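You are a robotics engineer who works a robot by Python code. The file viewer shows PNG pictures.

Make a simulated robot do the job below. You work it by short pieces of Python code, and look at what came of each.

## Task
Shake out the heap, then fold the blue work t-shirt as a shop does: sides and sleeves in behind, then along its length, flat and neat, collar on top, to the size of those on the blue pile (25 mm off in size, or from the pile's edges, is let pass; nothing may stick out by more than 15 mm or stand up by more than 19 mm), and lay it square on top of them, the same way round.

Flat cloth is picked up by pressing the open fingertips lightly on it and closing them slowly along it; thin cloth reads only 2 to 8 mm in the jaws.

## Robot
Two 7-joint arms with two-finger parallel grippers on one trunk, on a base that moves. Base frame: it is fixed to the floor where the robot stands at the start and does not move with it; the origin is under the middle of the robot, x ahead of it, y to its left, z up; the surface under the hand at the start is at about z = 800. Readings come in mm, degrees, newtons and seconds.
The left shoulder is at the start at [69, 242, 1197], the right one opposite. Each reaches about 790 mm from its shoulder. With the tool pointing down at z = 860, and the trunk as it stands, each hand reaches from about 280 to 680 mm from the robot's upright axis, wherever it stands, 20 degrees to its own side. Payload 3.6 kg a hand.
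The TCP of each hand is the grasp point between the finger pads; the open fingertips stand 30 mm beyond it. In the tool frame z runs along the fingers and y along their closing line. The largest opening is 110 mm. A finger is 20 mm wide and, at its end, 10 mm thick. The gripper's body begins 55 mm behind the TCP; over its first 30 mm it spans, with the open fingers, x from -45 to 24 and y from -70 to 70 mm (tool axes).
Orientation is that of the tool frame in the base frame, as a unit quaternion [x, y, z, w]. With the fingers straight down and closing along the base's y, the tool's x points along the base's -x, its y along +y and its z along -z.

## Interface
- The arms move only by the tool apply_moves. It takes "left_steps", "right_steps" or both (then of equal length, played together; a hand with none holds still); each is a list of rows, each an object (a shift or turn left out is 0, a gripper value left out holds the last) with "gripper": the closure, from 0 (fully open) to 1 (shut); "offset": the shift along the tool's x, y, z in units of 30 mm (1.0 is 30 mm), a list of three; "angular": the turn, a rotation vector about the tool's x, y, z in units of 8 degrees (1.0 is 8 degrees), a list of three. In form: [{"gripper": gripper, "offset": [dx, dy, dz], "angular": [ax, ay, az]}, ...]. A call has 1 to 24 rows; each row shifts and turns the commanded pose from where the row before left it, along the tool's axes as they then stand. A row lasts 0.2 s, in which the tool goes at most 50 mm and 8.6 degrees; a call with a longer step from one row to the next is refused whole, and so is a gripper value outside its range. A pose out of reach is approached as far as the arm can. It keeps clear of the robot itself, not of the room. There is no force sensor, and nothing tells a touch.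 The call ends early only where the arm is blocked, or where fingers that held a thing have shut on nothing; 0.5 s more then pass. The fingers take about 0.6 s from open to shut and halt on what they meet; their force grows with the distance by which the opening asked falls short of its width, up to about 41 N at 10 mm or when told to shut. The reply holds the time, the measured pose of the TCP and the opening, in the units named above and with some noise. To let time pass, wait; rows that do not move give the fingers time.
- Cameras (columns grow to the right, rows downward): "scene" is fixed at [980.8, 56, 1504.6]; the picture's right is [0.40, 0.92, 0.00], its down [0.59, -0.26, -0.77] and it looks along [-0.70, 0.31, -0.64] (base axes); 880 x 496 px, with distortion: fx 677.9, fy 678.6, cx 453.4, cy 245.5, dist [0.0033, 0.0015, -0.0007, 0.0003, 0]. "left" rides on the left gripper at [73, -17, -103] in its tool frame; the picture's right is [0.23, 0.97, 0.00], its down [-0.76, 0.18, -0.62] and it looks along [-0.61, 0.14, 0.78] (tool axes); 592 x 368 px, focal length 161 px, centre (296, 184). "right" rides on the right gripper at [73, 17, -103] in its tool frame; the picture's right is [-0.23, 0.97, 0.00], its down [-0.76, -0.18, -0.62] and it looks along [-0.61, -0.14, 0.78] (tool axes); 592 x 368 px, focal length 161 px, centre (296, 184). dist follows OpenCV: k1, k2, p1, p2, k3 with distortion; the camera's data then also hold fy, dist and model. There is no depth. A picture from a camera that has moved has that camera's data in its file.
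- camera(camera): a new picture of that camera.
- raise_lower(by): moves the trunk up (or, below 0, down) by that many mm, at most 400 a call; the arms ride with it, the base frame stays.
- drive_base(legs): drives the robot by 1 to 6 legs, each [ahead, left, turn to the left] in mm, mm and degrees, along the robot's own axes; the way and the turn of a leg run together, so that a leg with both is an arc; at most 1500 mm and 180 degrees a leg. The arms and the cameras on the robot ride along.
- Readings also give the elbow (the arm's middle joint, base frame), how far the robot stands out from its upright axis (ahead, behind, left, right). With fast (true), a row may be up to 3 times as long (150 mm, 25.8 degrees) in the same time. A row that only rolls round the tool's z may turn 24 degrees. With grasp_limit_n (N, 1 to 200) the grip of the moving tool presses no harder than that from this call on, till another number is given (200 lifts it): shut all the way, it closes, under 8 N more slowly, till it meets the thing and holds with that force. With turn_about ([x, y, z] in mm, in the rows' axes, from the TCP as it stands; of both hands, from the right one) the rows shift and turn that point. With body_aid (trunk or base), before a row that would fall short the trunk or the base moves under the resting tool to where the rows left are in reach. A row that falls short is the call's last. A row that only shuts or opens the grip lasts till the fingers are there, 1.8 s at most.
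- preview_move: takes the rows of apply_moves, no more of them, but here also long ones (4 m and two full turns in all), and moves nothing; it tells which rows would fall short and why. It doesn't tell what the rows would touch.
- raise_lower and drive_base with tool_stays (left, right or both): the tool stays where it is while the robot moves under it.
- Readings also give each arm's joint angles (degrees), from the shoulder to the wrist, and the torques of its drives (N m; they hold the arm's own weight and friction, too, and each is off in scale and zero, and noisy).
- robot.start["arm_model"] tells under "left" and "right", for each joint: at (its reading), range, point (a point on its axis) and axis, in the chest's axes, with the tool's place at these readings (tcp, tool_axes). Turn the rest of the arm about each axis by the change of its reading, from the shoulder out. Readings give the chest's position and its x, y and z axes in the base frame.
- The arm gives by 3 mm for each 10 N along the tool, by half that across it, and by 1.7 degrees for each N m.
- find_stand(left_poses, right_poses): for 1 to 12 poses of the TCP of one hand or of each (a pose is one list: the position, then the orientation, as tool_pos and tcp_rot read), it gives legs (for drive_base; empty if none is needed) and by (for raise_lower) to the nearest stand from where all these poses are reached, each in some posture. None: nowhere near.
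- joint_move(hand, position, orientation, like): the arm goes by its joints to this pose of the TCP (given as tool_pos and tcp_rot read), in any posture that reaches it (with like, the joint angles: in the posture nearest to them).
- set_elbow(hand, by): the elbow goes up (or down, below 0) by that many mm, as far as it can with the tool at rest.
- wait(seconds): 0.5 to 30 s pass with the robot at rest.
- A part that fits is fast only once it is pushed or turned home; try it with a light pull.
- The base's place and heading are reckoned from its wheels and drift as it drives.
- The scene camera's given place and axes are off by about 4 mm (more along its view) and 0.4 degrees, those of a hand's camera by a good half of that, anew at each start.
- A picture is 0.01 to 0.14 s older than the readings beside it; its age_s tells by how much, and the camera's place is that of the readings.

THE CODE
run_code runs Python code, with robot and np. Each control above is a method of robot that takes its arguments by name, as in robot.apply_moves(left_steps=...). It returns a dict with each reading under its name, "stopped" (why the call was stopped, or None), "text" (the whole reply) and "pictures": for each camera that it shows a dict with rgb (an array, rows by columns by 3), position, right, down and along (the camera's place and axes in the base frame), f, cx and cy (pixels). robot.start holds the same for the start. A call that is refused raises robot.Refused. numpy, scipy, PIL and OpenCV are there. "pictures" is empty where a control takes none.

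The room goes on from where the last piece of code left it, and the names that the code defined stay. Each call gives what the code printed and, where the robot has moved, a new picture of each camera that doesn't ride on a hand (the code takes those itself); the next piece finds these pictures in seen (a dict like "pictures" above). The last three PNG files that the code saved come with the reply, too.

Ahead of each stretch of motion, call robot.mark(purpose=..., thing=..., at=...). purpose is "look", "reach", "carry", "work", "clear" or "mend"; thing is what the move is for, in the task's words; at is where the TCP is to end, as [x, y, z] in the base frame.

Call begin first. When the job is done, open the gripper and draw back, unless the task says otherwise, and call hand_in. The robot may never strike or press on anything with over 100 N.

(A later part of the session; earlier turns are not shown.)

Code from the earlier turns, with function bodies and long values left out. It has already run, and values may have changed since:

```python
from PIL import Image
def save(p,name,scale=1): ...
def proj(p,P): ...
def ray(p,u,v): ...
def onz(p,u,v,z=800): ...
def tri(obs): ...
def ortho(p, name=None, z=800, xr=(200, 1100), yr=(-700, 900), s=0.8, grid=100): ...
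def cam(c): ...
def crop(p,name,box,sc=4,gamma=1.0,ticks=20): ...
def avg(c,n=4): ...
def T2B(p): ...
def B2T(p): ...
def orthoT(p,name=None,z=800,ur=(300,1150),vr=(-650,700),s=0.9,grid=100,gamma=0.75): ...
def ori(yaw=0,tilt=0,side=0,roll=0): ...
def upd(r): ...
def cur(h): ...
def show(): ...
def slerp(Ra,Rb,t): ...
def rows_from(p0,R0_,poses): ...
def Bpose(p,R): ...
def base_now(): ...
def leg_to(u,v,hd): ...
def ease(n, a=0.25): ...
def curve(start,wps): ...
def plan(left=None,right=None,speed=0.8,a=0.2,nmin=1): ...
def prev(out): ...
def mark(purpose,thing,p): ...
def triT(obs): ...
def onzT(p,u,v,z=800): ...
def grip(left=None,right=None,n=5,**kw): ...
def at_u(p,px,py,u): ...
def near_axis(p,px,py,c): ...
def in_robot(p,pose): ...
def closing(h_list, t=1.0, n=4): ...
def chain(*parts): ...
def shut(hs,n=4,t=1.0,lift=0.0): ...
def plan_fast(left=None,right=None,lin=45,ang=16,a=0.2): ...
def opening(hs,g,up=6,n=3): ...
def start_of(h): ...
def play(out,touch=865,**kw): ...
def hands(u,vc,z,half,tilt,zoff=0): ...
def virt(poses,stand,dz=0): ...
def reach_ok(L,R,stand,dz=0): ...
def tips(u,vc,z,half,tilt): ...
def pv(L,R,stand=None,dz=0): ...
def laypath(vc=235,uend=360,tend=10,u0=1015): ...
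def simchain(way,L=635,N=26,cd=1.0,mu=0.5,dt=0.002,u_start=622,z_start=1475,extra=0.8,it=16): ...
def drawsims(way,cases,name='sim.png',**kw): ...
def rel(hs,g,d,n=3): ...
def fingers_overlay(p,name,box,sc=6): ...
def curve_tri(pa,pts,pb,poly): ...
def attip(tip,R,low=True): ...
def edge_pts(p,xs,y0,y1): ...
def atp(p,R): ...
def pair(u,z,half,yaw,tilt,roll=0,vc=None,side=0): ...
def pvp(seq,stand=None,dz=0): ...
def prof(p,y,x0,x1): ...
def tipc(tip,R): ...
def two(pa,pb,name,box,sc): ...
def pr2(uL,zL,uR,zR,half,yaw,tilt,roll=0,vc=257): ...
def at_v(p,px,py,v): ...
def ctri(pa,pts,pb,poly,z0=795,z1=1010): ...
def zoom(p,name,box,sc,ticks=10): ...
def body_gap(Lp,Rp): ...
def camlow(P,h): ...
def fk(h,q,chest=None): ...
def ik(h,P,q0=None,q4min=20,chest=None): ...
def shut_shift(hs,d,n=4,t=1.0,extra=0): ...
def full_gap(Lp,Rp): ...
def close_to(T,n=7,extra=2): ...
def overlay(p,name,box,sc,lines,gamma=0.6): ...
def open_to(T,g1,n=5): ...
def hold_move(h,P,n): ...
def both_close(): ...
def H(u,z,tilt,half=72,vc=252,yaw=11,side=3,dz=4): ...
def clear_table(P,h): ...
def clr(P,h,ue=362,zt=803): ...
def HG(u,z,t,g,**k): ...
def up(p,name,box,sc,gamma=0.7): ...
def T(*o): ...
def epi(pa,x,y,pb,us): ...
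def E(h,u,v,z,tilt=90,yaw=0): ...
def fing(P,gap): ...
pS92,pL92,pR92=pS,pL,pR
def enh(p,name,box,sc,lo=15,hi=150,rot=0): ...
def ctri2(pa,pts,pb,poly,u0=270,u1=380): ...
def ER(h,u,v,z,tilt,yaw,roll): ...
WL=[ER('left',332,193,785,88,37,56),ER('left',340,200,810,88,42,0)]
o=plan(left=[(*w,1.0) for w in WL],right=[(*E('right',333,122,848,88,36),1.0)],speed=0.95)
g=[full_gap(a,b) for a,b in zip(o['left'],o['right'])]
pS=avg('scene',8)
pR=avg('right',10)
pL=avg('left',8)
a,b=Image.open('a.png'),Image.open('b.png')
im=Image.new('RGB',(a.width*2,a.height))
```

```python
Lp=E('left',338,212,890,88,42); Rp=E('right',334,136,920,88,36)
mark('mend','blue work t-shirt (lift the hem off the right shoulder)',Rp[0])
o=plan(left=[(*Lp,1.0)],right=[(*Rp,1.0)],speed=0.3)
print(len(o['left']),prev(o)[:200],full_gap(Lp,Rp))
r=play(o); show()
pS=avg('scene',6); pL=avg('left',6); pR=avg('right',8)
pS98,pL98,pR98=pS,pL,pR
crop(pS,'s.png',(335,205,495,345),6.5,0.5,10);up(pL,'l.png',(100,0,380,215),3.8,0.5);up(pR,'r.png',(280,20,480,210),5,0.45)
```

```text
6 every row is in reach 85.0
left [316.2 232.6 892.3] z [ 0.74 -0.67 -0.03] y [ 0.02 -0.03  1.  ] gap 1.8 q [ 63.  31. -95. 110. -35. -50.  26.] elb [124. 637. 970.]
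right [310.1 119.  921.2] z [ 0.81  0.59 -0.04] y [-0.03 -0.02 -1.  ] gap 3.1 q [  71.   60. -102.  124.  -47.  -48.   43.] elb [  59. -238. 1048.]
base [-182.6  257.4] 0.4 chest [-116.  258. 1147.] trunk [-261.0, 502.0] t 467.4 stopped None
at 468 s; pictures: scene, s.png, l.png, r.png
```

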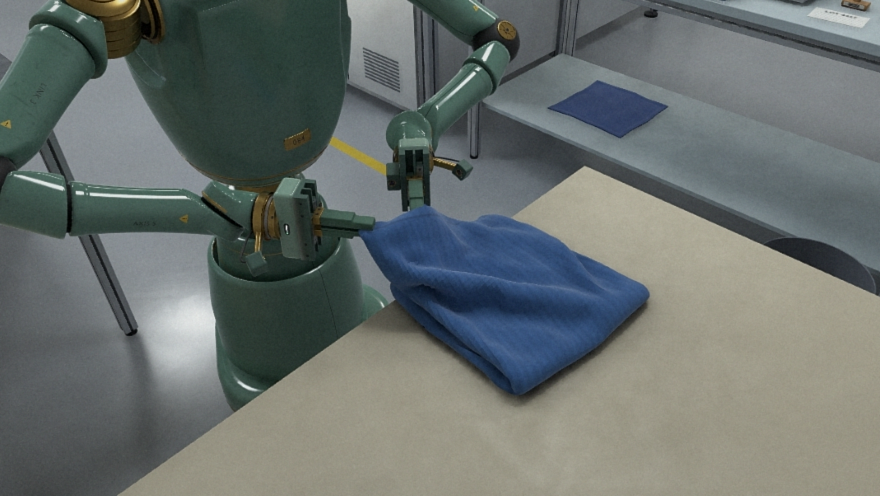

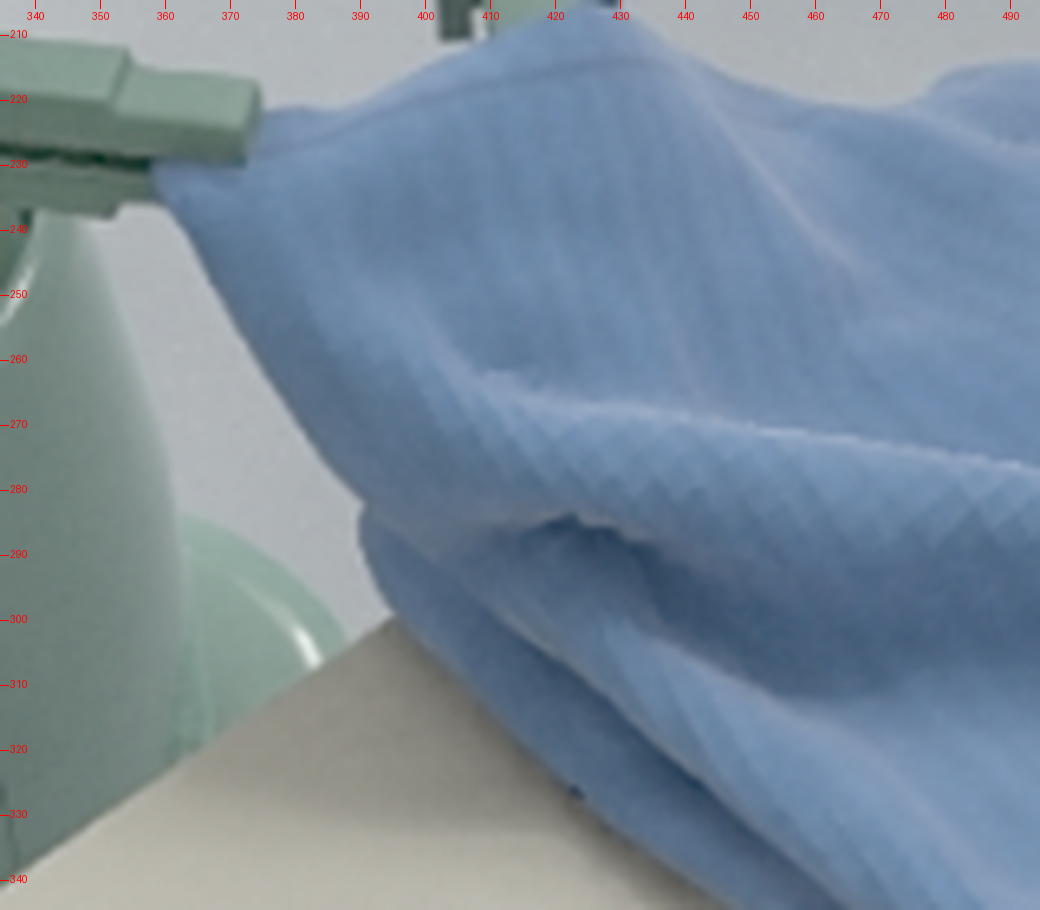

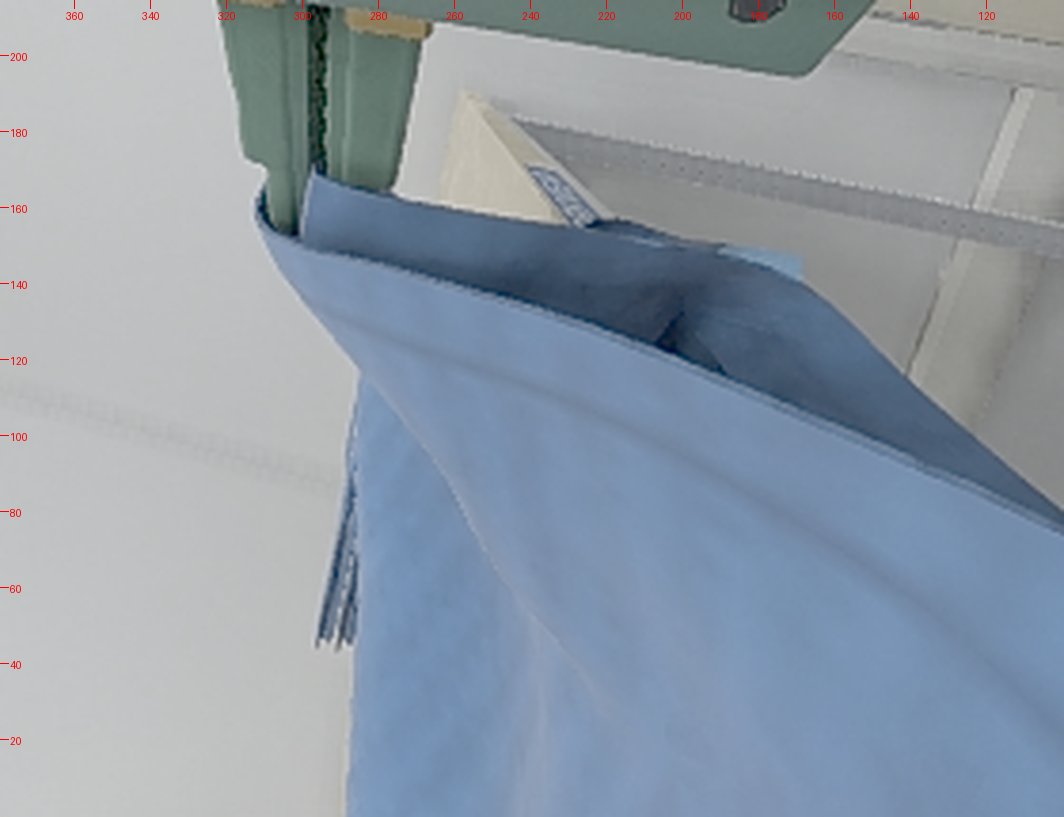

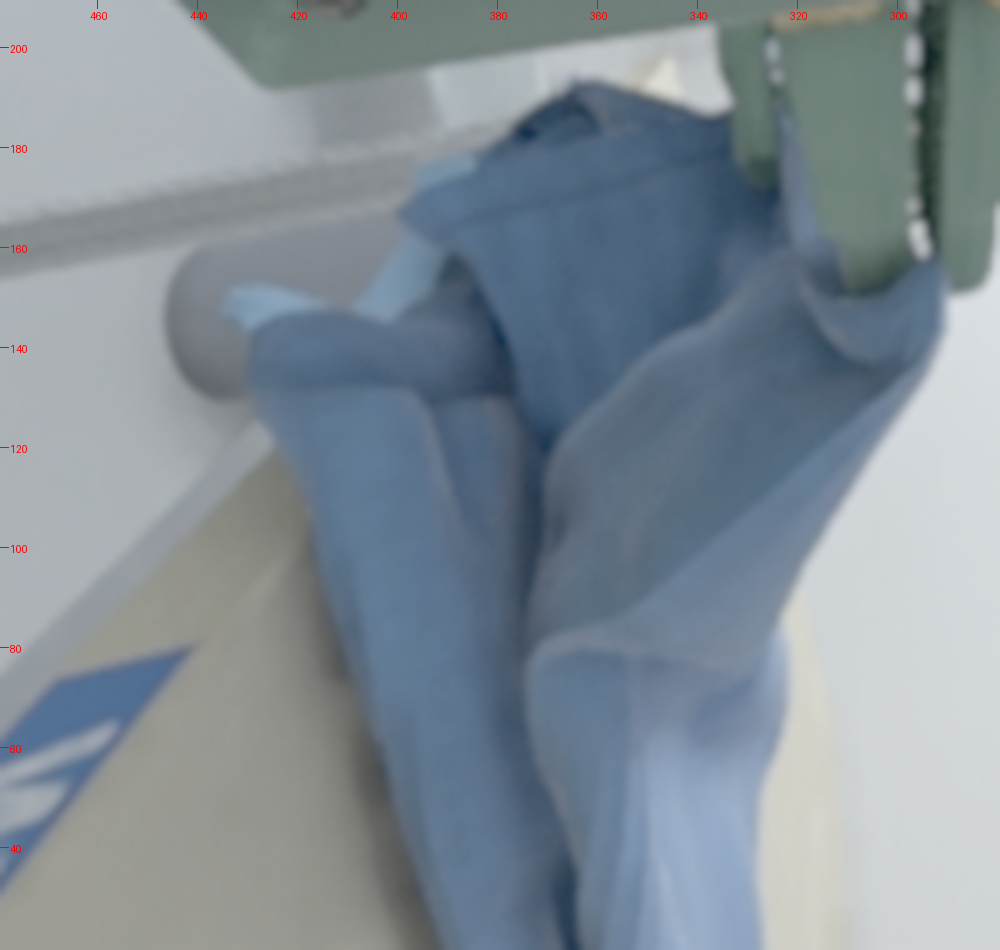

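```python
up(pR,'r.png',(355,60,445,185),8,0.45)
print(ctri2(pS,[(391,283),(390,288),(393,295),(398,303),(410,316),(425,328)],pR,[(395,60),(405,75),(412,95),(420,115),(429,133),(429,143)],300,480)) if False else None
for px in [(390,286),(393,295),(398,303),(410,316),(425,328),(445,344)]:
    print(px,[onzT(pS,*px,z).round(0).tolist() for z in(795,805,815,830)])
for px in [(429,133),(428,143),(433,148),(420,115),(412,95),(405,72),(396,131),(378,130),(390,110),(400,143),(408,147),(389,158),(399,167)]:
    print(px,[at_u(pR,*px,u).tolist() for u in(325,335,345,355,370)])
```

```text
(390, 286) [[341.0, 148.0, 795.0], [349.0, 141.0, 805.0], [358.0, 134.0, 815.0], [370.0, 124.0, 830.0]]
(393, 295) [[359.0, 138.0, 795.0], [367.0, 131.0, 805.0], [375.0, 124.0, 815.0], [387.0, 115.0, 830.0]]
(398, 303) [[376.0, 131.0, 795.0], [384.0, 125.0, 805.0], [392.0, 118.0, 815.0], [404.0, 108.0, 830.0]]
(410, 316) [[409.0, 125.0, 795.0], [416.0, 118.0, 805.0], [423.0, 112.0, 815.0], [434.0, 102.0, 830.0]]
(425, 328) [[441.0, 123.0, 795.0], [448.0, 117.0, 805.0], [455.0, 110.0, 815.0], [465.0, 100.0, 830.0]]
(445, 344) [[483.0, 121.0, 795.0], [489.0, 114.0, 805.0], [495.0, 108.0, 815.0], [504.0, 98.0, 830.0]]
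(429, 133) [[325.0, 123.0, 815.0], [335.0, 146.0, 798.0], [345.0, 169.0, 781.0], [355.0, 192.0, 764.0], [370.0, 226.0, 738.0]]
(428, 143) [[325.0, 144.0, 804.0], [335.0, 171.0, 785.0], [345.0, 198.0, 765.0], [355.0, 224.0, 746.0], [370.0, 265.0, 718.0]]
(433, 148) [[325.0, 161.0, 790.0], [335.0, 190.0, 768.0], [345.0, 220.0, 746.0], [355.0, 250.0, 724.0], [370.0, 295.0, 692.0]]
(420, 115) [[325.0, 94.0, 837.0], [335.0, 111.0, 824.0], [345.0, 129.0, 812.0], [355.0, 146.0, 799.0], [370.0, 173.0, 779.0]]
(412, 95) [[325.0, 73.0, 852.0], [335.0, 87.0, 842.0], [345.0, 101.0, 832.0], [355.0, 114.0, 822.0], [370.0, 135.0, 806.0]]
(405, 72) [[325.0, 57.0, 863.0], [335.0, 68.0, 855.0], [345.0, 79.0, 846.0], [355.0, 90.0, 838.0], [370.0, 106.0, 825.0]]
(396, 131) [[325.0, 108.0, 846.0], [335.0, 128.0, 834.0], [345.0, 148.0, 823.0], [355.0, 168.0, 812.0], [370.0, 198.0, 794.0]]
(378, 130) [[325.0, 100.0, 860.0], [335.0, 119.0, 851.0], [345.0, 138.0, 843.0], [355.0, 156.0, 834.0], [370.0, 184.0, 821.0]]
(390, 110) [[325.0, 81.0, 860.0], [335.0, 96.0, 851.0], [345.0, 112.0, 842.0], [355.0, 127.0, 833.0], [370.0, 150.0, 820.0]]
(400, 143) [[325.0, 130.0, 833.0], [335.0, 154.0, 820.0], [345.0, 179.0, 806.0], [355.0, 203.0, 792.0], [370.0, 239.0, 772.0]]
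(408, 147) [[325.0, 143.0, 821.0], [335.0, 170.0, 805.0], [345.0, 197.0, 789.0], [355.0, 223.0, 773.0], [370.0, 263.0, 749.0]]
(389, 158) [[325.0, 163.0, 830.0], [335.0, 193.0, 816.0], [345.0, 223.0, 801.0], [355.0, 253.0, 787.0], [370.0, 298.0, 765.0]]
(399, 167) [[325.0, 205.0, 802.0], [335.0, 244.0, 783.0], [345.0, 282.0, 763.0], [355.0, 320.0, 744.0], [370.0, 377.0, 714.0]]
at 468 s; pictures: r.png
```

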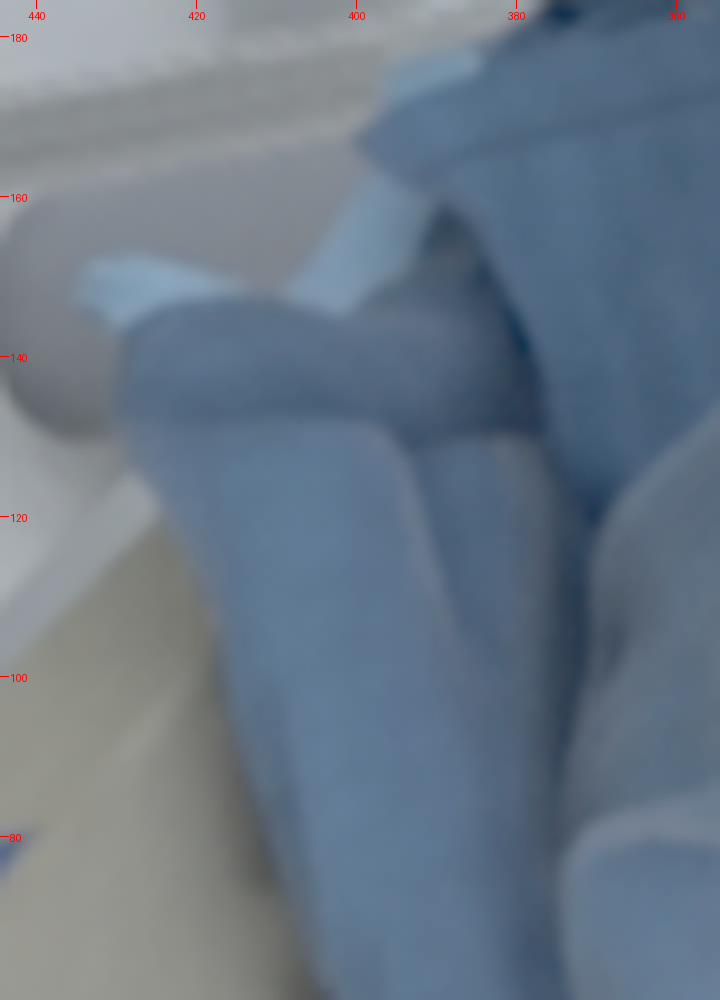

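```python
R0_=E('right',334,130,908,88,36); R1=E('right',305,110,905,88,38); R2=E('right',298,140,886,88,42)
mark('reach','blue work t-shirt (side edge of the hem)',R2[0])
o=chain(lambda:plan(right=[(*R0_,1.0)],speed=0.3,nmin=1),
        lambda:rel(['right'],1-18/110,(-3,-2,0),n=2),
        lambda:plan(right=[(*R1,1-24/110),(*R2,1-30/110)],speed=0.4))
print(len(o['right']),prev(o)[:200],min(full_gap(cur('left'),b) for b in o['right']))
r=play(o); show()
pS=avg('scene',6); pL=avg('left',5); pR=avg('right',8)
pS99,pL99,pR99=pS,pL,pR
crop(pS,'s.png',(335,185,495,325),6.5,0.5,10);up(pL,'l.png',(180,80,380,215),5,0.5);up(pR,'r.png',(240,60,440,210),5,0.45)
```

```text
7 every row is in reach 92.0
left [315.7 233.  891.6] z [ 0.74 -0.67 -0.04] y [ 0.03 -0.02  1.  ] gap 1.8 q [ 63.  31. -95. 110. -35. -50.  27.] elb [124. 637. 970.]
right [274.6 119.9 886.1] z [ 0.74  0.67 -0.02] y [-0.02 -0.02 -1.  ] gap 30.8 q [  66.   61. -106.  122.  -64.  -47.   54.] elb [  46. -241. 1037.]
base [-182.6  257.4] 0.4 chest [-116.  258. 1148.] trunk [-261.0, 502.0] t 469.7 stopped None
at 470 s; pictures: scene, s.png, l.png, r.png
```

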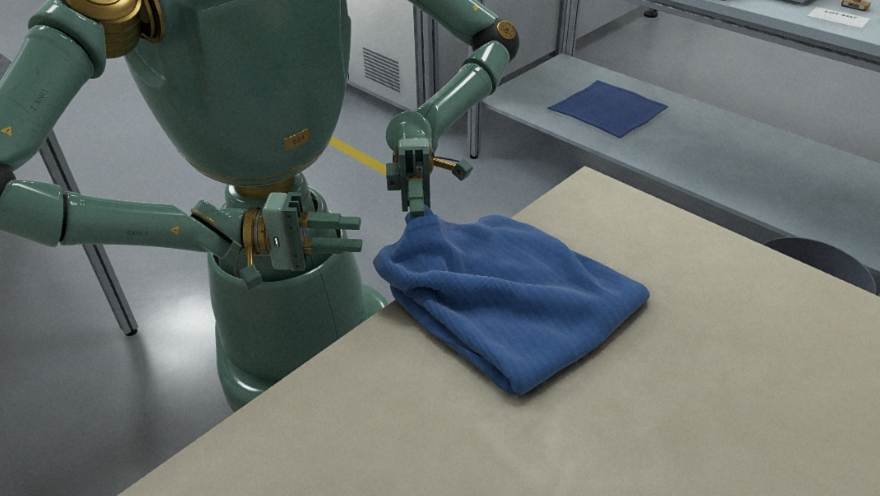

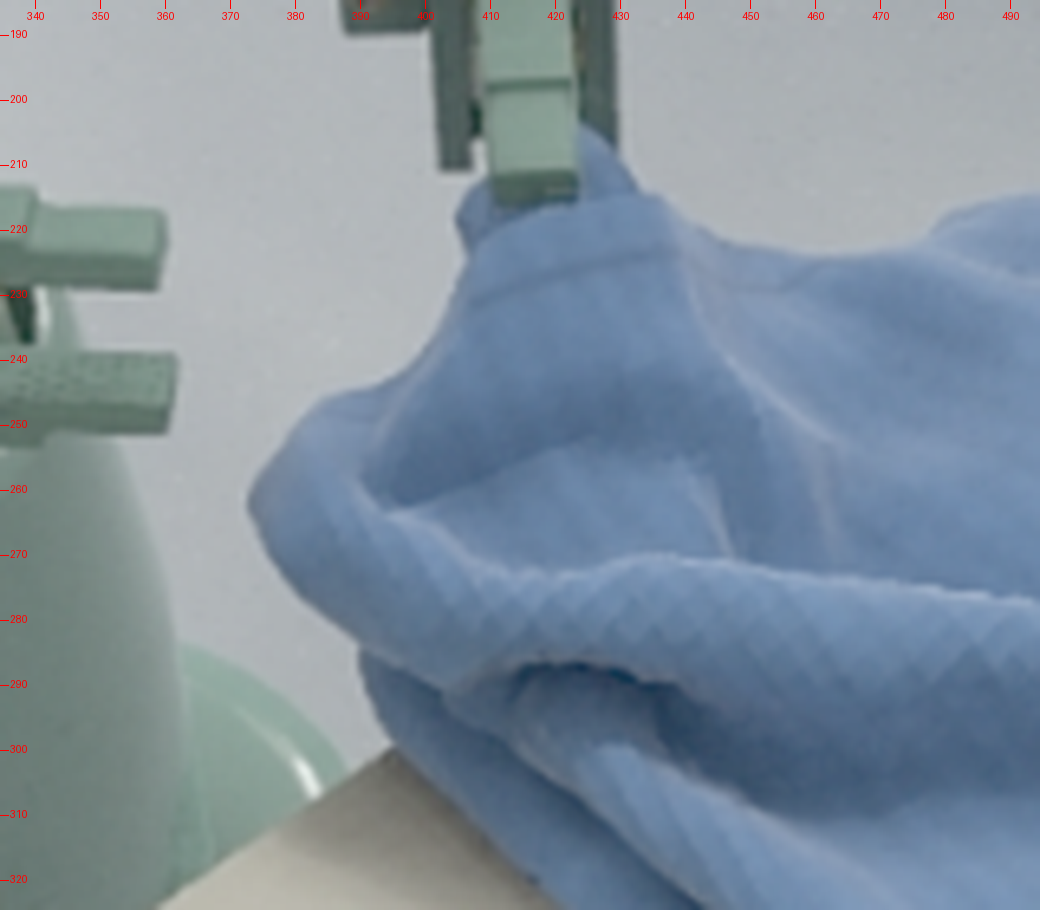

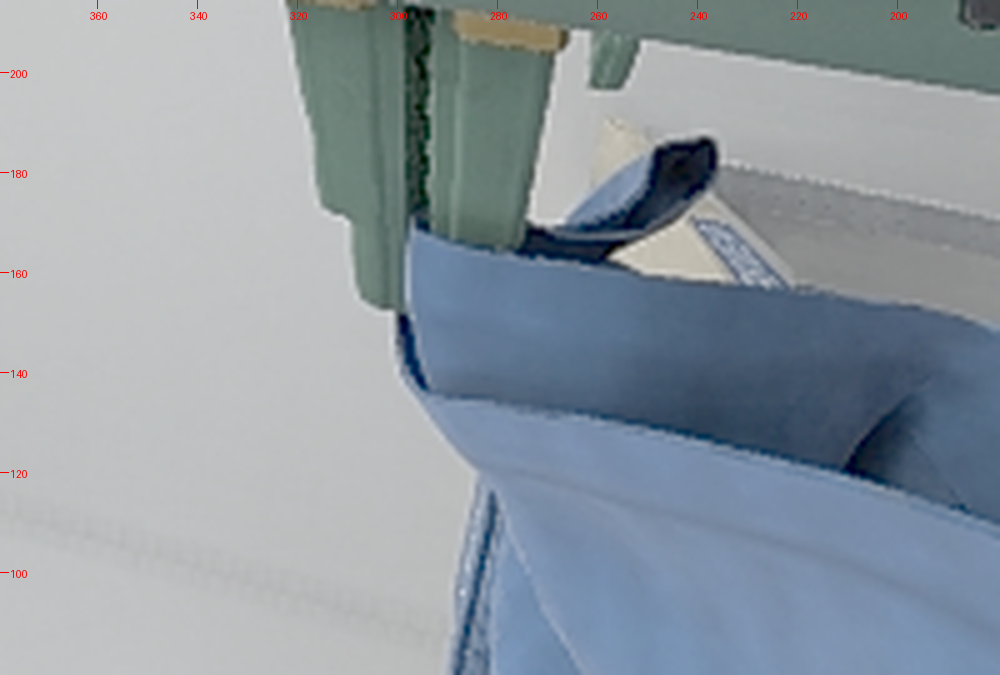

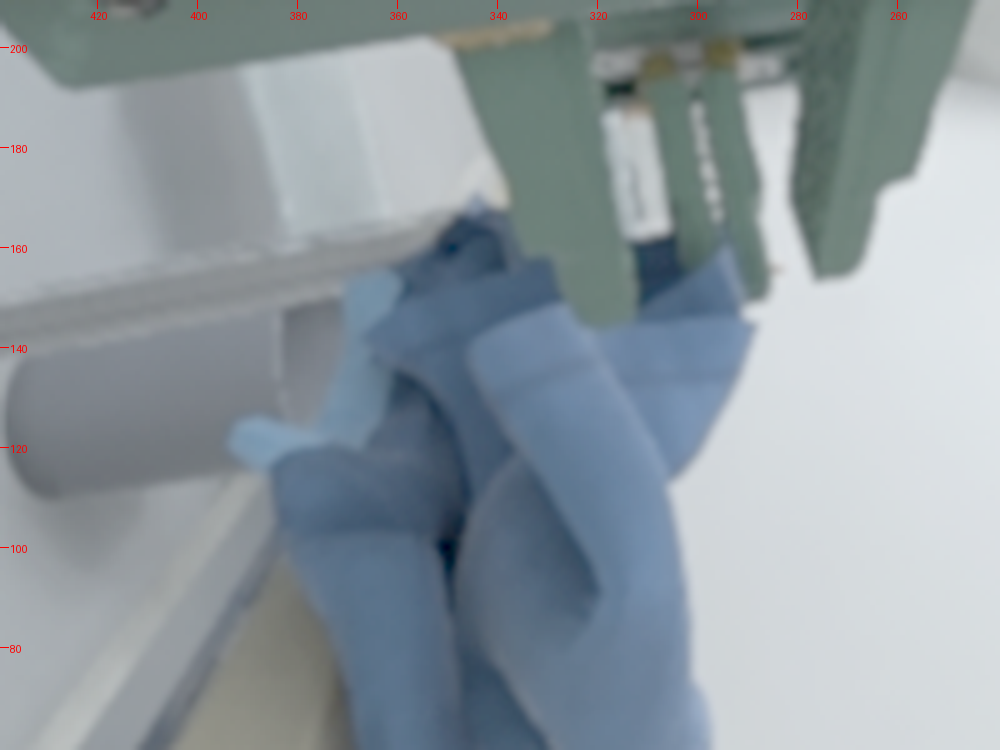

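```python
enh(pL,'l.png',(225,140,305,200),12,14,190,1); enh(pR,'r.png',(280,110,375,175),10,25,170,1)
print('tip',T((pL,243,186),(pR,334,147)),T((pL,237,183),(pR,345,141)))
print('F edge'); 
for a in ctri2(pR,[(289,144),(300,145),(310,145),(320,144),(328,148),(338,145),(345,141)],pL,[(300,150),(285,162),(266,170),(256,179),(248,185),(238,186),(236,180)],290,370): print(a)
print('flap edge')
for a in ctri2(pR,[(295,160),(300,155),(306,150),(311,147)],pL,[(296,170),(285,170),(275,169),(262,168),(252,169),(243,173),(236,180)],290,370): print(a)
print('wall')
for a in ctri2(pL,[(296,171),(280,165),(260,162),(240,159),(220,157),(200,153),(182,148)],pR,[(296,165),(310,162),(330,157),(345,153),(358,149),(366,141)],290,370): print(a)
```

```text
tip ([309.0, 166.0, 844.0], [2.7, 2.7]) ([311.0, 159.0, 834.0], [1.4, 1.4])
F edge
((289, 144), [])
((300, 145), [([336.0, 200.0, 883.0], 0.1), ([337.0, 201.0, 883.0], 0.3)])
((310, 145), [([329.0, 191.0, 870.0], 0.2)])
((320, 144), [([322.0, 177.0, 859.0], 0.1)])
((328, 148), [([313.0, 172.0, 851.0], 0.1)])
((338, 145), [([309.0, 159.0, 842.0], 0.1)])
((345, 141), [([309.0, 151.0, 836.0], 0.1), ([314.0, 165.0, 833.0], 1.8)])
flap edge
((295, 160), [([324.0, 220.0, 895.0], 2.8)])
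((300, 155), [([326.0, 209.0, 886.0], 0.2)])
((306, 150), [([327.0, 199.0, 876.0], 0.2)])
((311, 147), [([327.0, 194.0, 869.0], 0.2)])
wall
((296, 171), [([320.0, 233.0, 892.0], 0.1)])
((280, 165), [([321.0, 237.0, 878.0], 0.1)])
((260, 162), [([321.0, 234.0, 863.0], 0.1)])
((240, 159), [([321.0, 232.0, 847.0], 0.1)])
((220, 157), [([320.0, 227.0, 831.0], 0.1)])
((200, 153), [([321.0, 224.0, 814.0], 0.0)])
((182, 148), [([321.0, 227.0, 802.0], 1.6)])
at 470 s; pictures: l.png, r.png
```

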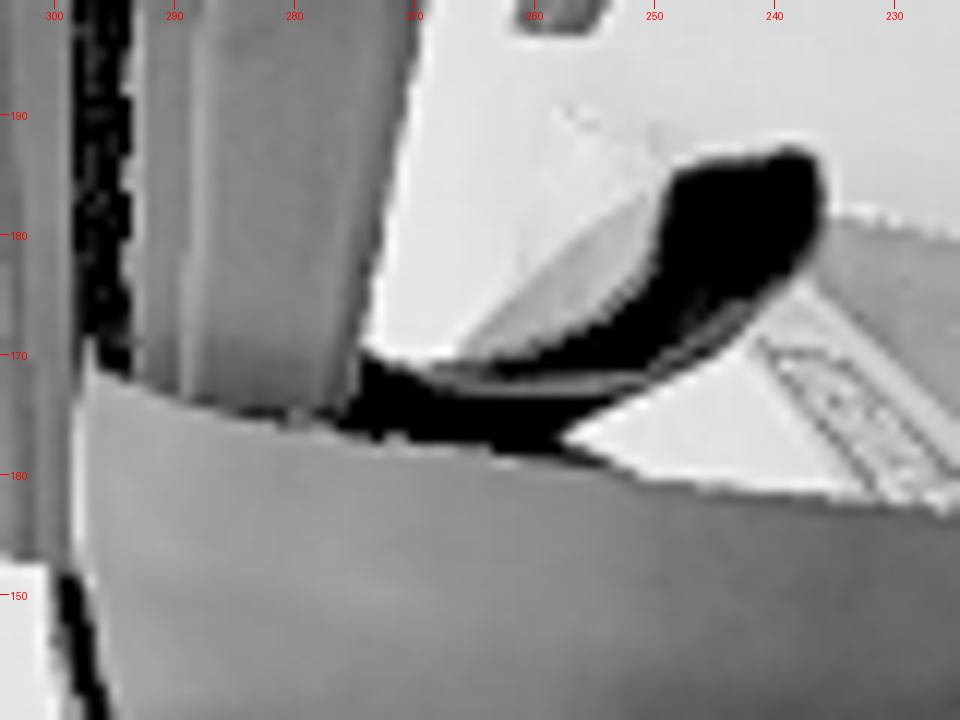

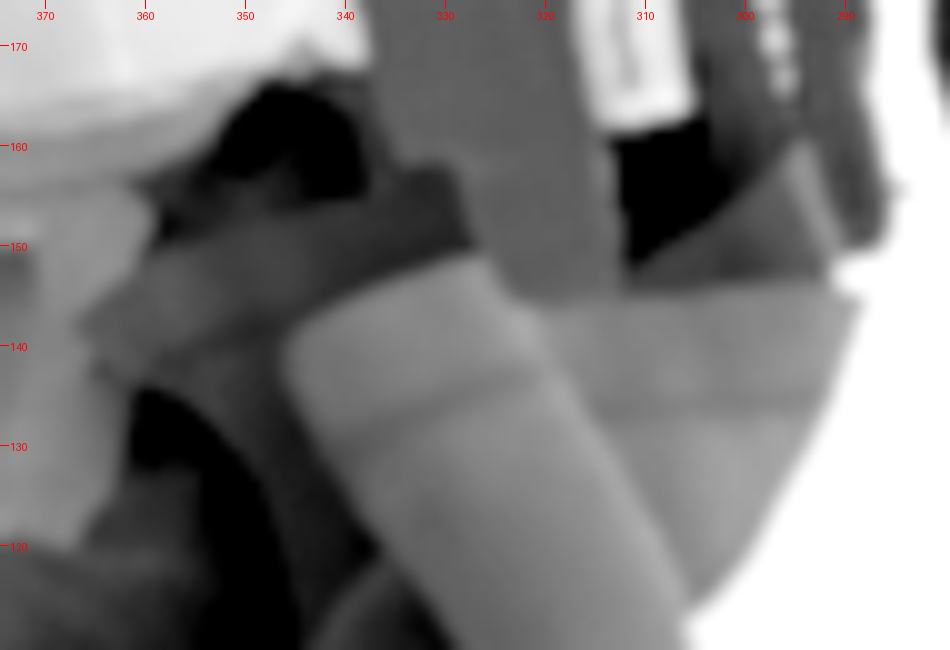

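```python
res=[]
for lt in(88,75,62):
  for ly in(42,55):
    for lr in(0,-30,30):
      Lp=ER('left',338,212,890,lt,ly,lr)
      for rt in(88,100):
        for ry in(20,30,40):
          for rr in(50,70,90):
            Rp=ER('right',340,232+19*np.tan(np.radians(ry)),843,rt,ry,rr)
            res.append((full_gap(Lp,Rp),lt,ly,lr,rt,ry,rr,min(clr(Lp,'left')['cam'],clr(Rp,'right')['body'])))
res.sort(reverse=True)
for r_ in res[:12]: print(r_)
print([r_ for r_ in res if r_[1]==75 and r_[3]==0 and r_[5]<=30][:6]); print([r_ for r_ in res if r_[1]==62 and r_[3]==0 and r_[5]<=30][:6]); print([r_ for r_ in res if r_[1]==88][:6])
```

```text
(46.0, 62, 55, 30, 100, 40, 90, 23)
(45.0, 62, 55, 30, 100, 40, 50, 26)
(42.0, 62, 55, 30, 100, 40, 70, 28)
(40.0, 62, 55, -30, 100, 40, 90, 23)
(38.0, 62, 55, 0, 100, 40, 70, 28)
(36.0, 62, 55, 0, 100, 40, 90, 23)
(35.0, 62, 55, 30, 100, 30, 90, 41)
(35.0, 62, 55, 0, 100, 40, 50, 26)
(34.0, 62, 55, 30, 100, 30, 70, 46)
(34.0, 62, 55, 30, 88, 40, 90, 31)
(34.0, 62, 55, -30, 100, 30, 90, 41)
(33.0, 62, 55, 30, 100, 30, 50, 44)
[(17.0, 75, 55, 0, 100, 30, 70, 46), (17.0, 75, 55, 0, 100, 30, 50, 44), (16.0, 75, 55, 0, 100, 30, 90, 41), (14.0, 75, 55, 0, 88, 30, 90, 50), (12.0, 75, 55, 0, 88, 30, 70, 54), (11.0, 75, 55, 0, 88, 30, 50, 50)]
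[(25.0, 62, 55, 0, 100, 30, 70, 46), (24.0, 62, 55, 0, 100, 30, 90, 41), (24.0, 62, 55, 0, 100, 30, 50, 44), (18.0, 62, 42, 0, 100, 30, 90, 41), (17.0, 62, 55, 0, 100, 20, 90, 57), (16.0, 62, 42, 0, 100, 20, 90, 57)]
[(19.0, 88, 55, 0, 100, 40, 70, 28), (17.0, 88, 55, 30, 100, 40, 70, 28), (16.0, 88, 55, 0, 100, 40, 90, 23), (16.0, 88, 55, 0, 100, 40, 50, 26), (15.0, 88, 55, 0, 88, 40, 70, 38), (14.0, 88, 55, 0, 88, 40, 90, 31)]
at 470 s; pictures: none, as the robot has not moved
```

```python
WL=[E('left',335,165,874,88,46),E('left',328,120,856,88,50),E('left',324,86,846,88,52)]
WR=[E('right',285,90,870,88,40),E('right',282,18,835,88,36)]
mark('work','blue work t-shirt (straighten both layers of the hem)',WL[-1][0])
o=plan(left=[(*w,1.0) for w in WL],right=[(*w,1-40/110) for w in WR],speed=0.38)
g=[full_gap(a,b) for a,b in zip(o['left'],o['right'])]
print(len(o['left']),prev(o)[:200],g)
r=play(o); show()
pS=avg('scene',6); pL=avg('left',5); pR=avg('right',8)
pS100,pL100,pR100=pS,pL,pR
crop(pS,'s.png',(300,185,560,365),4.2,0.55,20);up(pL,'l.png',(200,20,400,215),5,0.5);up(pR,'r.png',(240,60,440,210),5,0.45)
```

```text
7 every row is in reach [105.0, 108.0, 110.0, 111.0, 110.0, 109.0, 108.0]
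left [305.9 109.7 846.7] z [ 0.61 -0.79 -0.03] y [ 0.02 -0.03  1.  ] gap 1.8 q [ 61.  11. -98.  88. -47. -40.  33.] elb [141. 530. 944.]
right [2.577e+02 5.000e-01 8.365e+02] z [ 0.81  0.59 -0.04] y [-0.03 -0.02 -1.  ] gap 40.2 q [  58.   72. -107.  113.  -84.  -54.   80.] elb [ -11. -272. 1057.]
base [-182.6  257.4] 0.4 chest [-116.  258. 1148.] trunk [-261.0, 502.0] t 471.7 stopped None
at 472 s; pictures: scene, s.png, l.png, r.png
```

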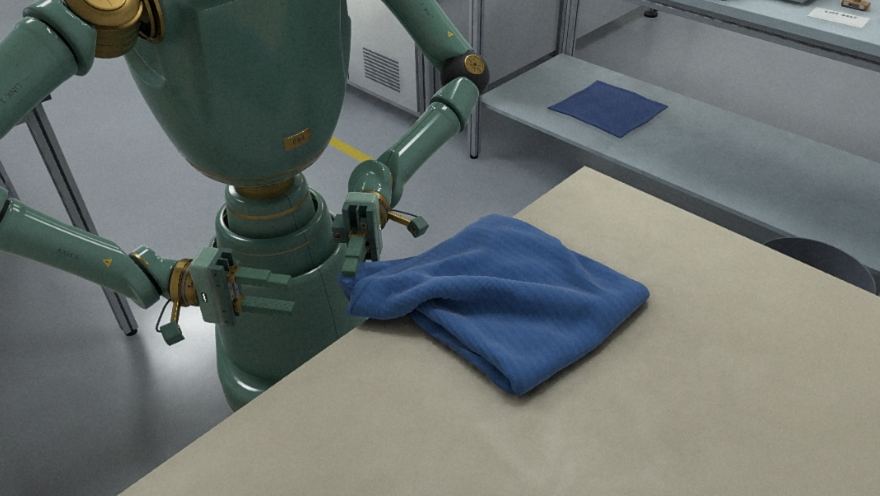

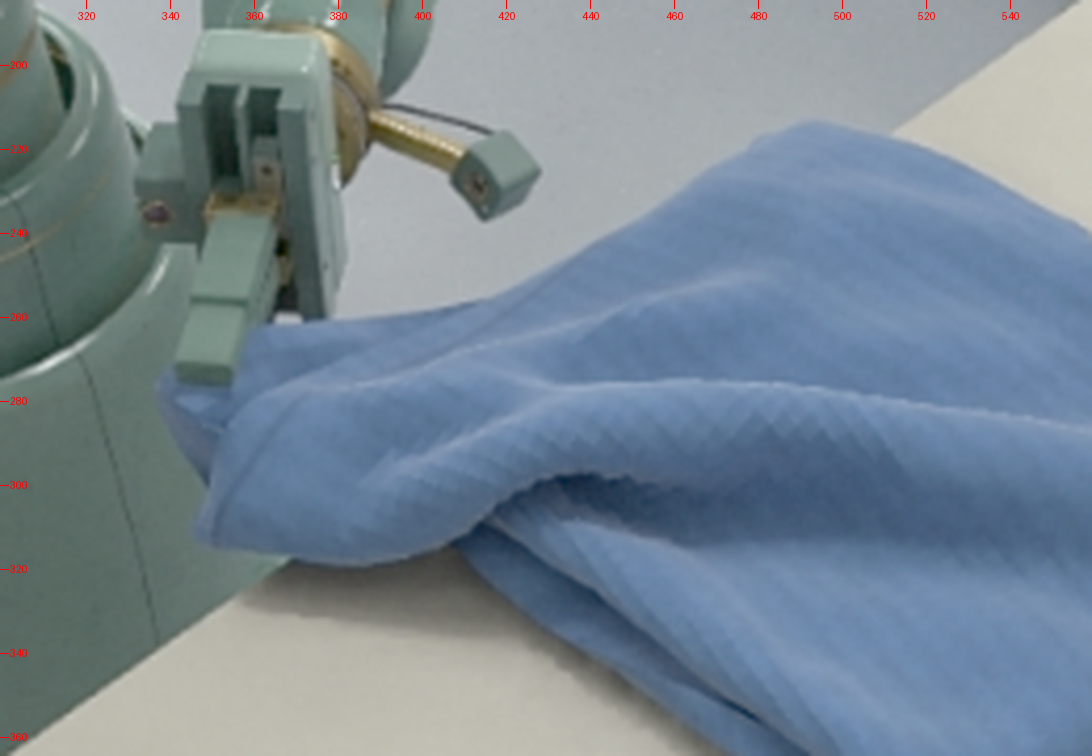

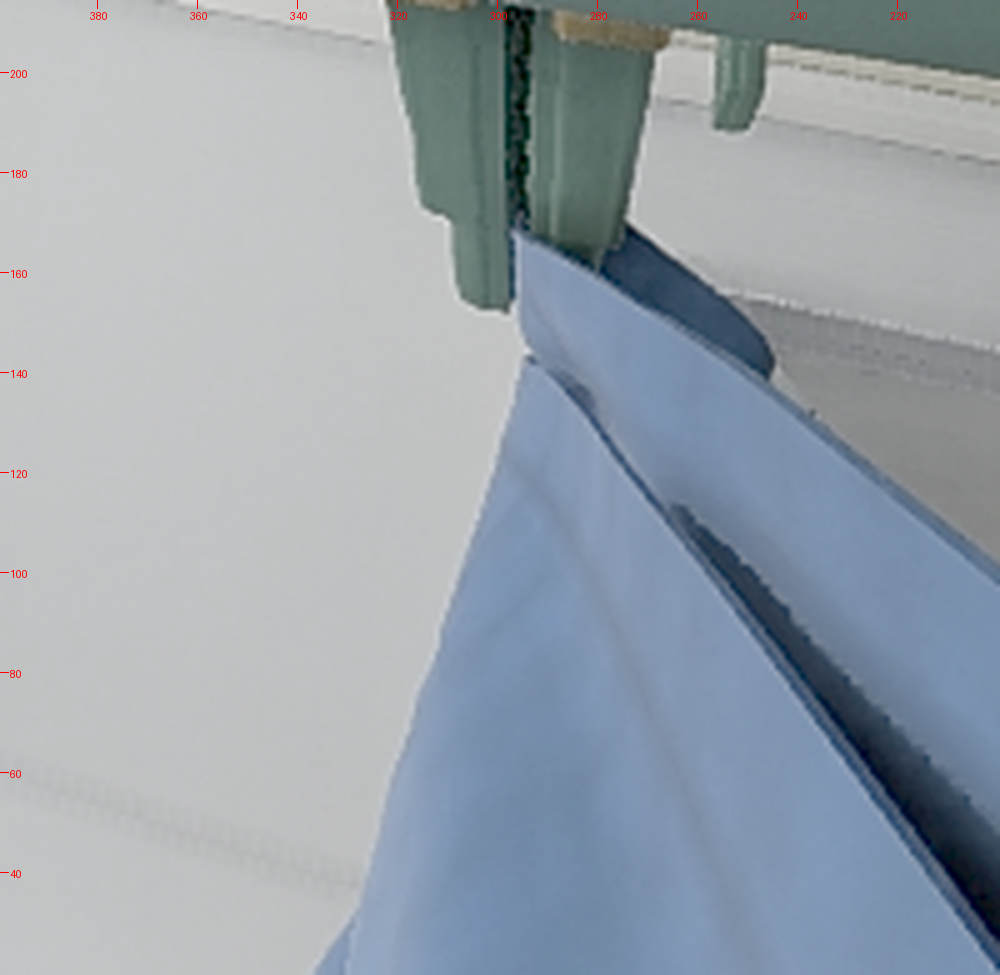

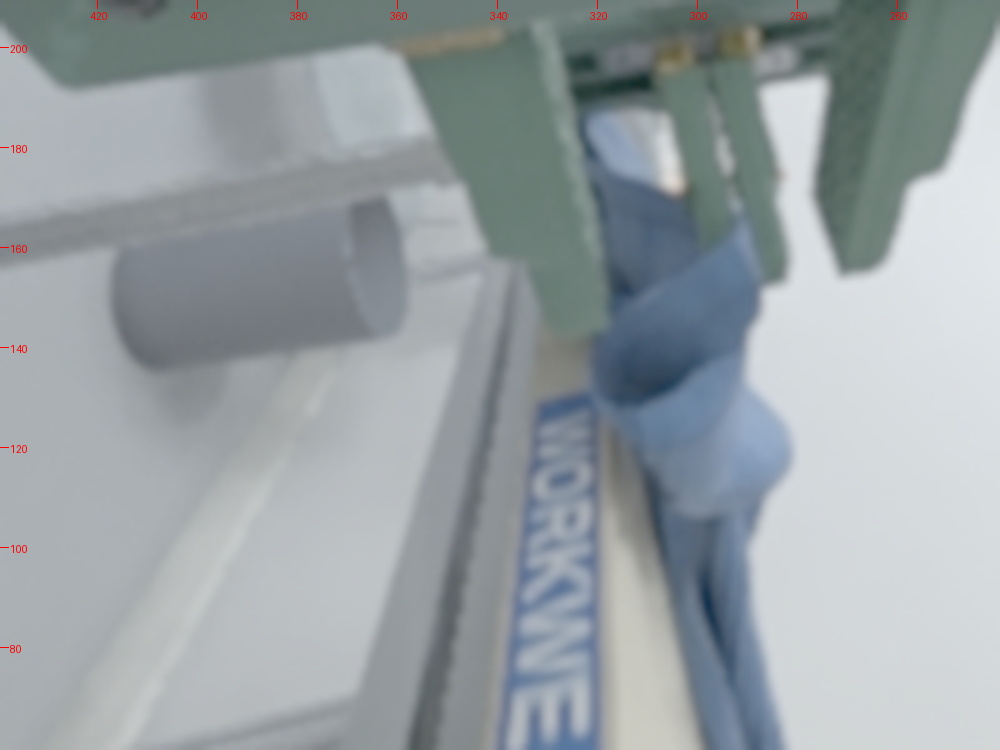

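```python
enh(pR,'r.png',(275,100,335,190),10,25,190,1); crop(pS,'s.png',(325,245,425,330),10,0.5,10)
print('F hem (left cam) vs scene')
for a in ctri2(pL,[(294,143),(280,130),(266,112),(240,76),(215,43),(200,22)],pS,[(346,312),(350,297),(356,283),(366,275),(390,268),(415,258),(440,244),(462,228),(480,217)],290,380): print(a)
print('B hem')
for a in ctri2(pL,[(296,168),(280,160),(260,147),(240,134),(215,112),(200,100),(170,72)],pS,[(357,262),(380,261),(400,258),(415,256),(440,250)],280,380): print(a)
print('loop')
for a in ctri2(pS,[(338,274),(341,286),(349,298),(346,311),(349,300),(355,285)],pR,[(291,163),(305,155),(316,147),(321,138),(321,130),(313,126),(304,131),(296,138),(289,142)],280,380): print(a)
```

```text
F hem (left cam) vs scene
((294, 143), [([337.0, 88.0, 842.0], 1.4)])
((280, 130), [([332.0, 132.0, 829.0], 0.4), ([332.0, 131.0, 829.0], 0.2), ([356.0, 54.0, 825.0], 0.1)])
((266, 112), [([332.0, 153.0, 822.0], 0.1)])
((240, 76), [([332.0, 179.0, 815.0], 0.3)])
((215, 43), [([332.0, 191.0, 811.0], 0.3)])
((200, 22), [])
B hem
((296, 168), [([312.0, 118.0, 846.0], 0.2), ([312.0, 117.0, 846.0], 0.3)])
((280, 160), [([312.0, 140.0, 833.0], 0.2), ([312.0, 139.0, 833.0], 0.3)])
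((260, 147), [([313.0, 159.0, 823.0], 0.3), ([314.0, 158.0, 823.0], 0.1)])
((240, 134), [([314.0, 173.0, 817.0], 0.1)])
((215, 112), [])
((200, 100), [])
((170, 72), [])
loop
((338, 274), [])
((341, 286), [])
((349, 298), [])
((346, 311), [])
((349, 300), [])
((355, 285), [])
at 472 s; pictures: r.png, s.png
```

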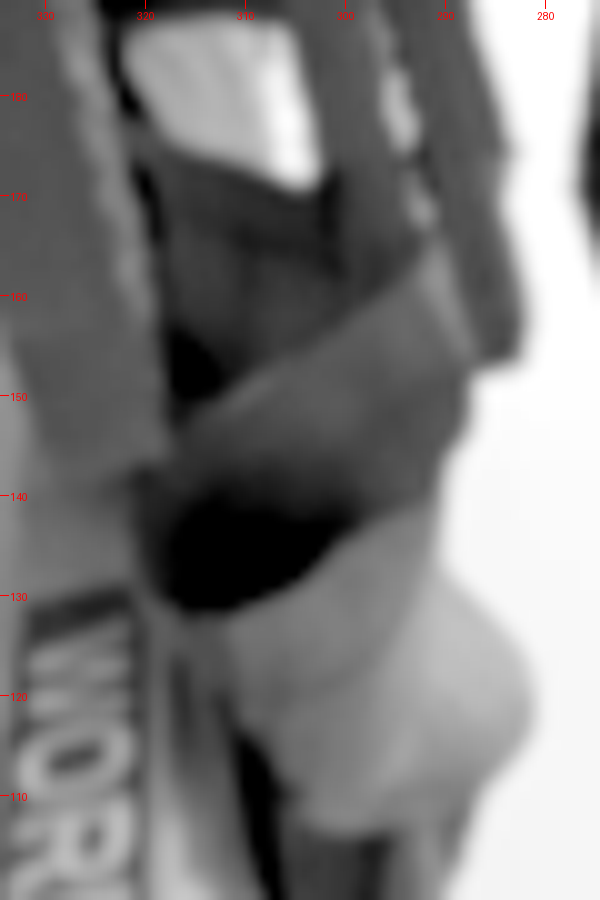

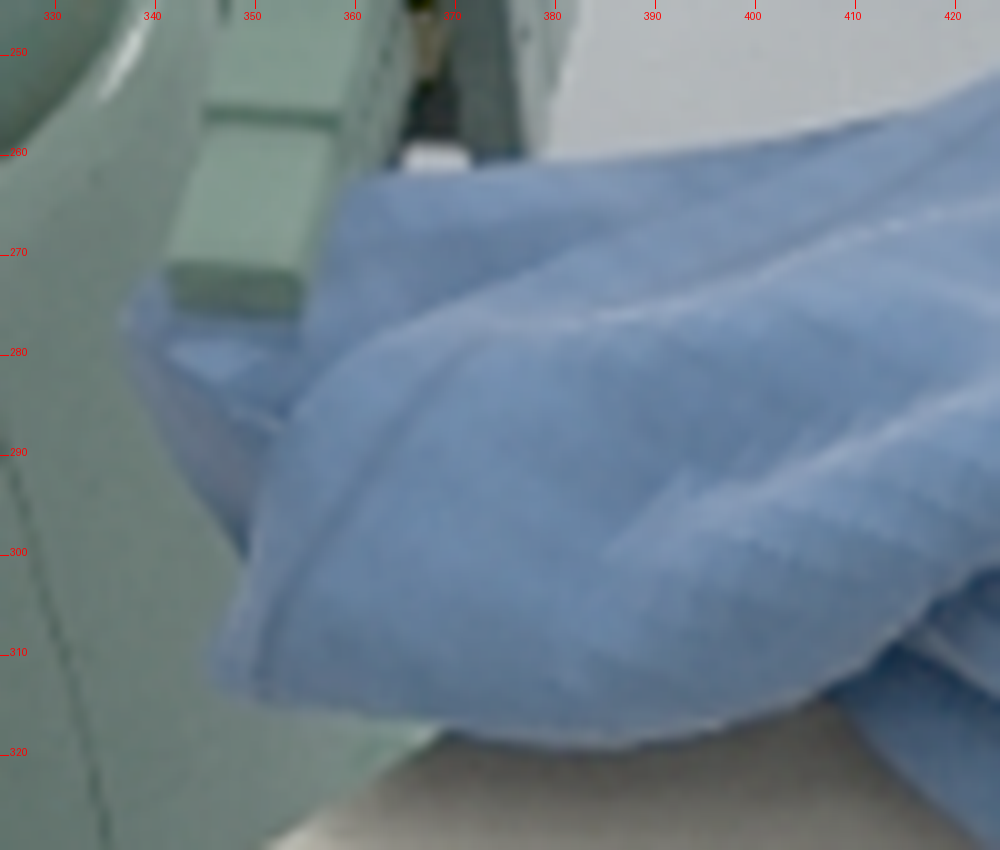

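```python
for a in ctri2(pR,[(291,163),(305,155),(316,148),(321,141),(320,133),(315,128),(309,129),(303,133),(296,138),(291,141)],pS,[(341,271),(337,276),(341,286),(349,299),(350,305),(346,310),(347,313),(346,309),(349,298),(354,286),(362,279)],280,380): print(a)
print('side');
for a in ctri2(pR,[(313,126),(310,117),(305,109),(298,106)],pS,[(346,313),(360,316),(380,319),(400,316),(413,309)],300,420): print(a)
orthoT(pS,'s.png',820,(270,720),(20,440),2.3,50,0.6)
```

```text
((291, 163), [([310.0, 85.0, 850.0], 0.9)])
((305, 155), [([313.0, 78.0, 828.0], 0.0), ([328.0, 108.0, 829.0], 0.2)])
((316, 148), [([321.0, 81.0, 812.0], 0.1), ([324.0, 87.0, 811.0], 0.1)])
((321, 141), [([328.0, 77.0, 803.0], 0.1), ([329.0, 79.0, 803.0], 0.1)])
((320, 133), [([335.0, 69.0, 803.0], 0.1), ([336.0, 71.0, 803.0], 0.1)])
((315, 128), [([341.0, 64.0, 808.0], 0.2), ([341.0, 65.0, 808.0], 0.1)])
((309, 129), [([342.0, 65.0, 816.0], 0.1), ([344.0, 69.0, 816.0], 0.0)])
((303, 133), [([342.0, 70.0, 825.0], 0.1)])
((296, 138), [([336.0, 69.0, 835.0], 0.1), ([342.0, 78.0, 836.0], 0.1)])
((291, 141), [([332.0, 67.0, 842.0], 0.2), ([343.0, 85.0, 844.0], 0.1)])
side
((313, 126), [([343.0, 62.0, 810.0], 4.0)])
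((310, 117), [([354.0, 57.0, 812.0], 0.2), ([355.0, 59.0, 812.0], 0.1), ([410.0, 131.0, 807.0], 0.3)])
((305, 109), [([372.0, 63.0, 815.0], 0.3), ([373.0, 64.0, 815.0], 0.1), ([374.0, 65.0, 815.0], 0.1), ([374.0, 65.0, 815.0], 0.2)])
((298, 106), [([374.0, 56.0, 824.0], 0.1)])
at 472 s; pictures: s.png
```

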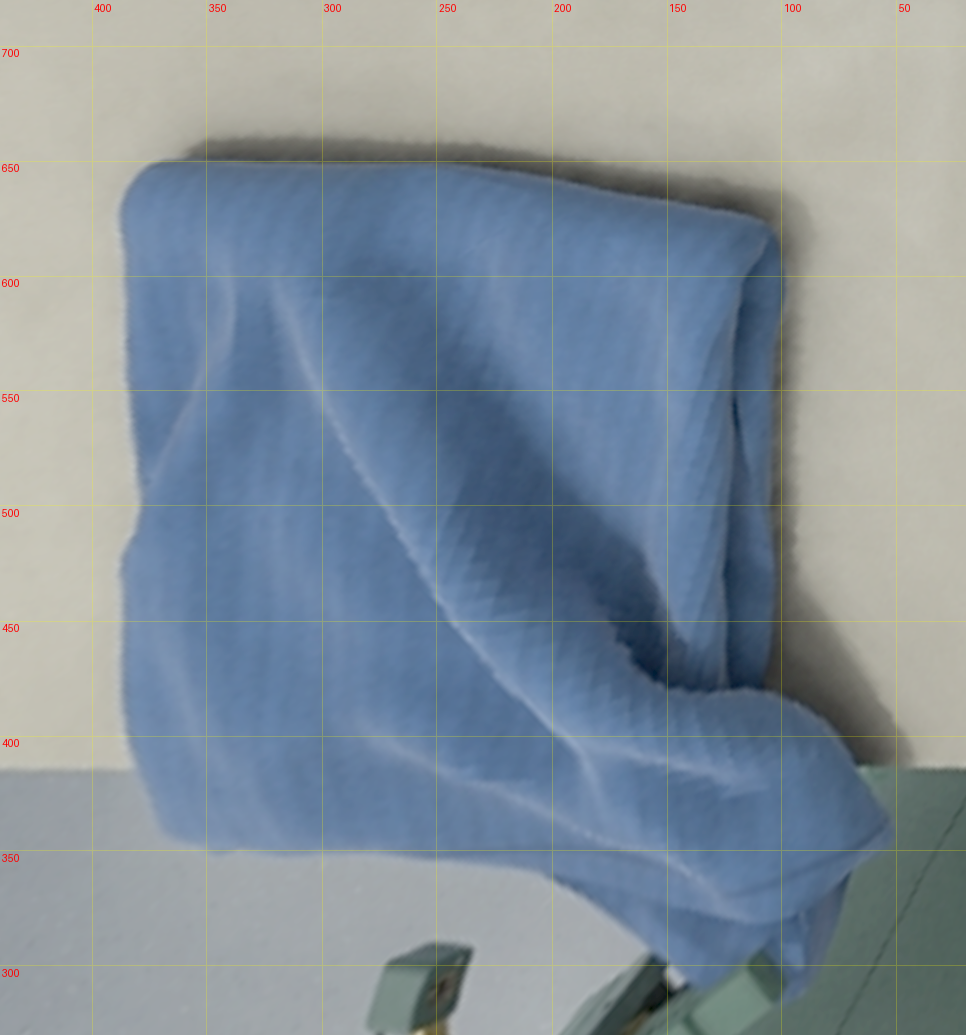

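```python
Lp=E('left',324,88,848,88,54); Rp=E('right',342,88,805,88,42)
mark('reach','blue work t-shirt (side edge of the hem)',Rp[0])
o=plan(left=[(*Lp,1.0)],right=[(*E('right',305,53,808,88,42),1-24/110),(*Rp,1-24/110)],speed=0.35)
g=[full_gap(a,b) for a,b in zip(o['left'],o['right'])]
print(len(o['left']),prev(o)[:200],g,clr(Rp,'right'))
if min(g)>=25:
    r=play(o); show()
    pS=avg('scene',3); pL=avg('left',4); pR=avg('right',6)
    crop(pS,'s.png',(315,245,425,340),9,0.5,10);up(pL,'l.png',(200,90,340,215),7,0.5);up(pR,'r.png',(240,90,380,210),7,0.45)
```

```text
6 every row is in reach [104.0, 93.0, 82.0, 67.0, 55.0, 51.0] {'body': 67, 'cam': 46, 'fing': 14}
left [306.8 112.3 849.2] z [ 0.59 -0.81 -0.04] y [ 0.02 -0.03  1.  ] gap 1.8 q [ 62.  12. -98.  88. -48. -38.  34.] elb [144. 537. 948.]
right [320.1  67.6 806.6] z [ 0.75  0.67 -0.04] y [-0.03 -0.02 -1.  ] gap 24.1 q [  63.   56. -107.   99.  -85.  -49.   82.] elb [  56. -226. 1016.]
base [-182.6  257.4] 0.4 chest [-116.  258. 1147.] trunk [-261.0, 502.0] t 473.8 stopped None
at 474 s; pictures: scene, s.png, l.png, r.png
```

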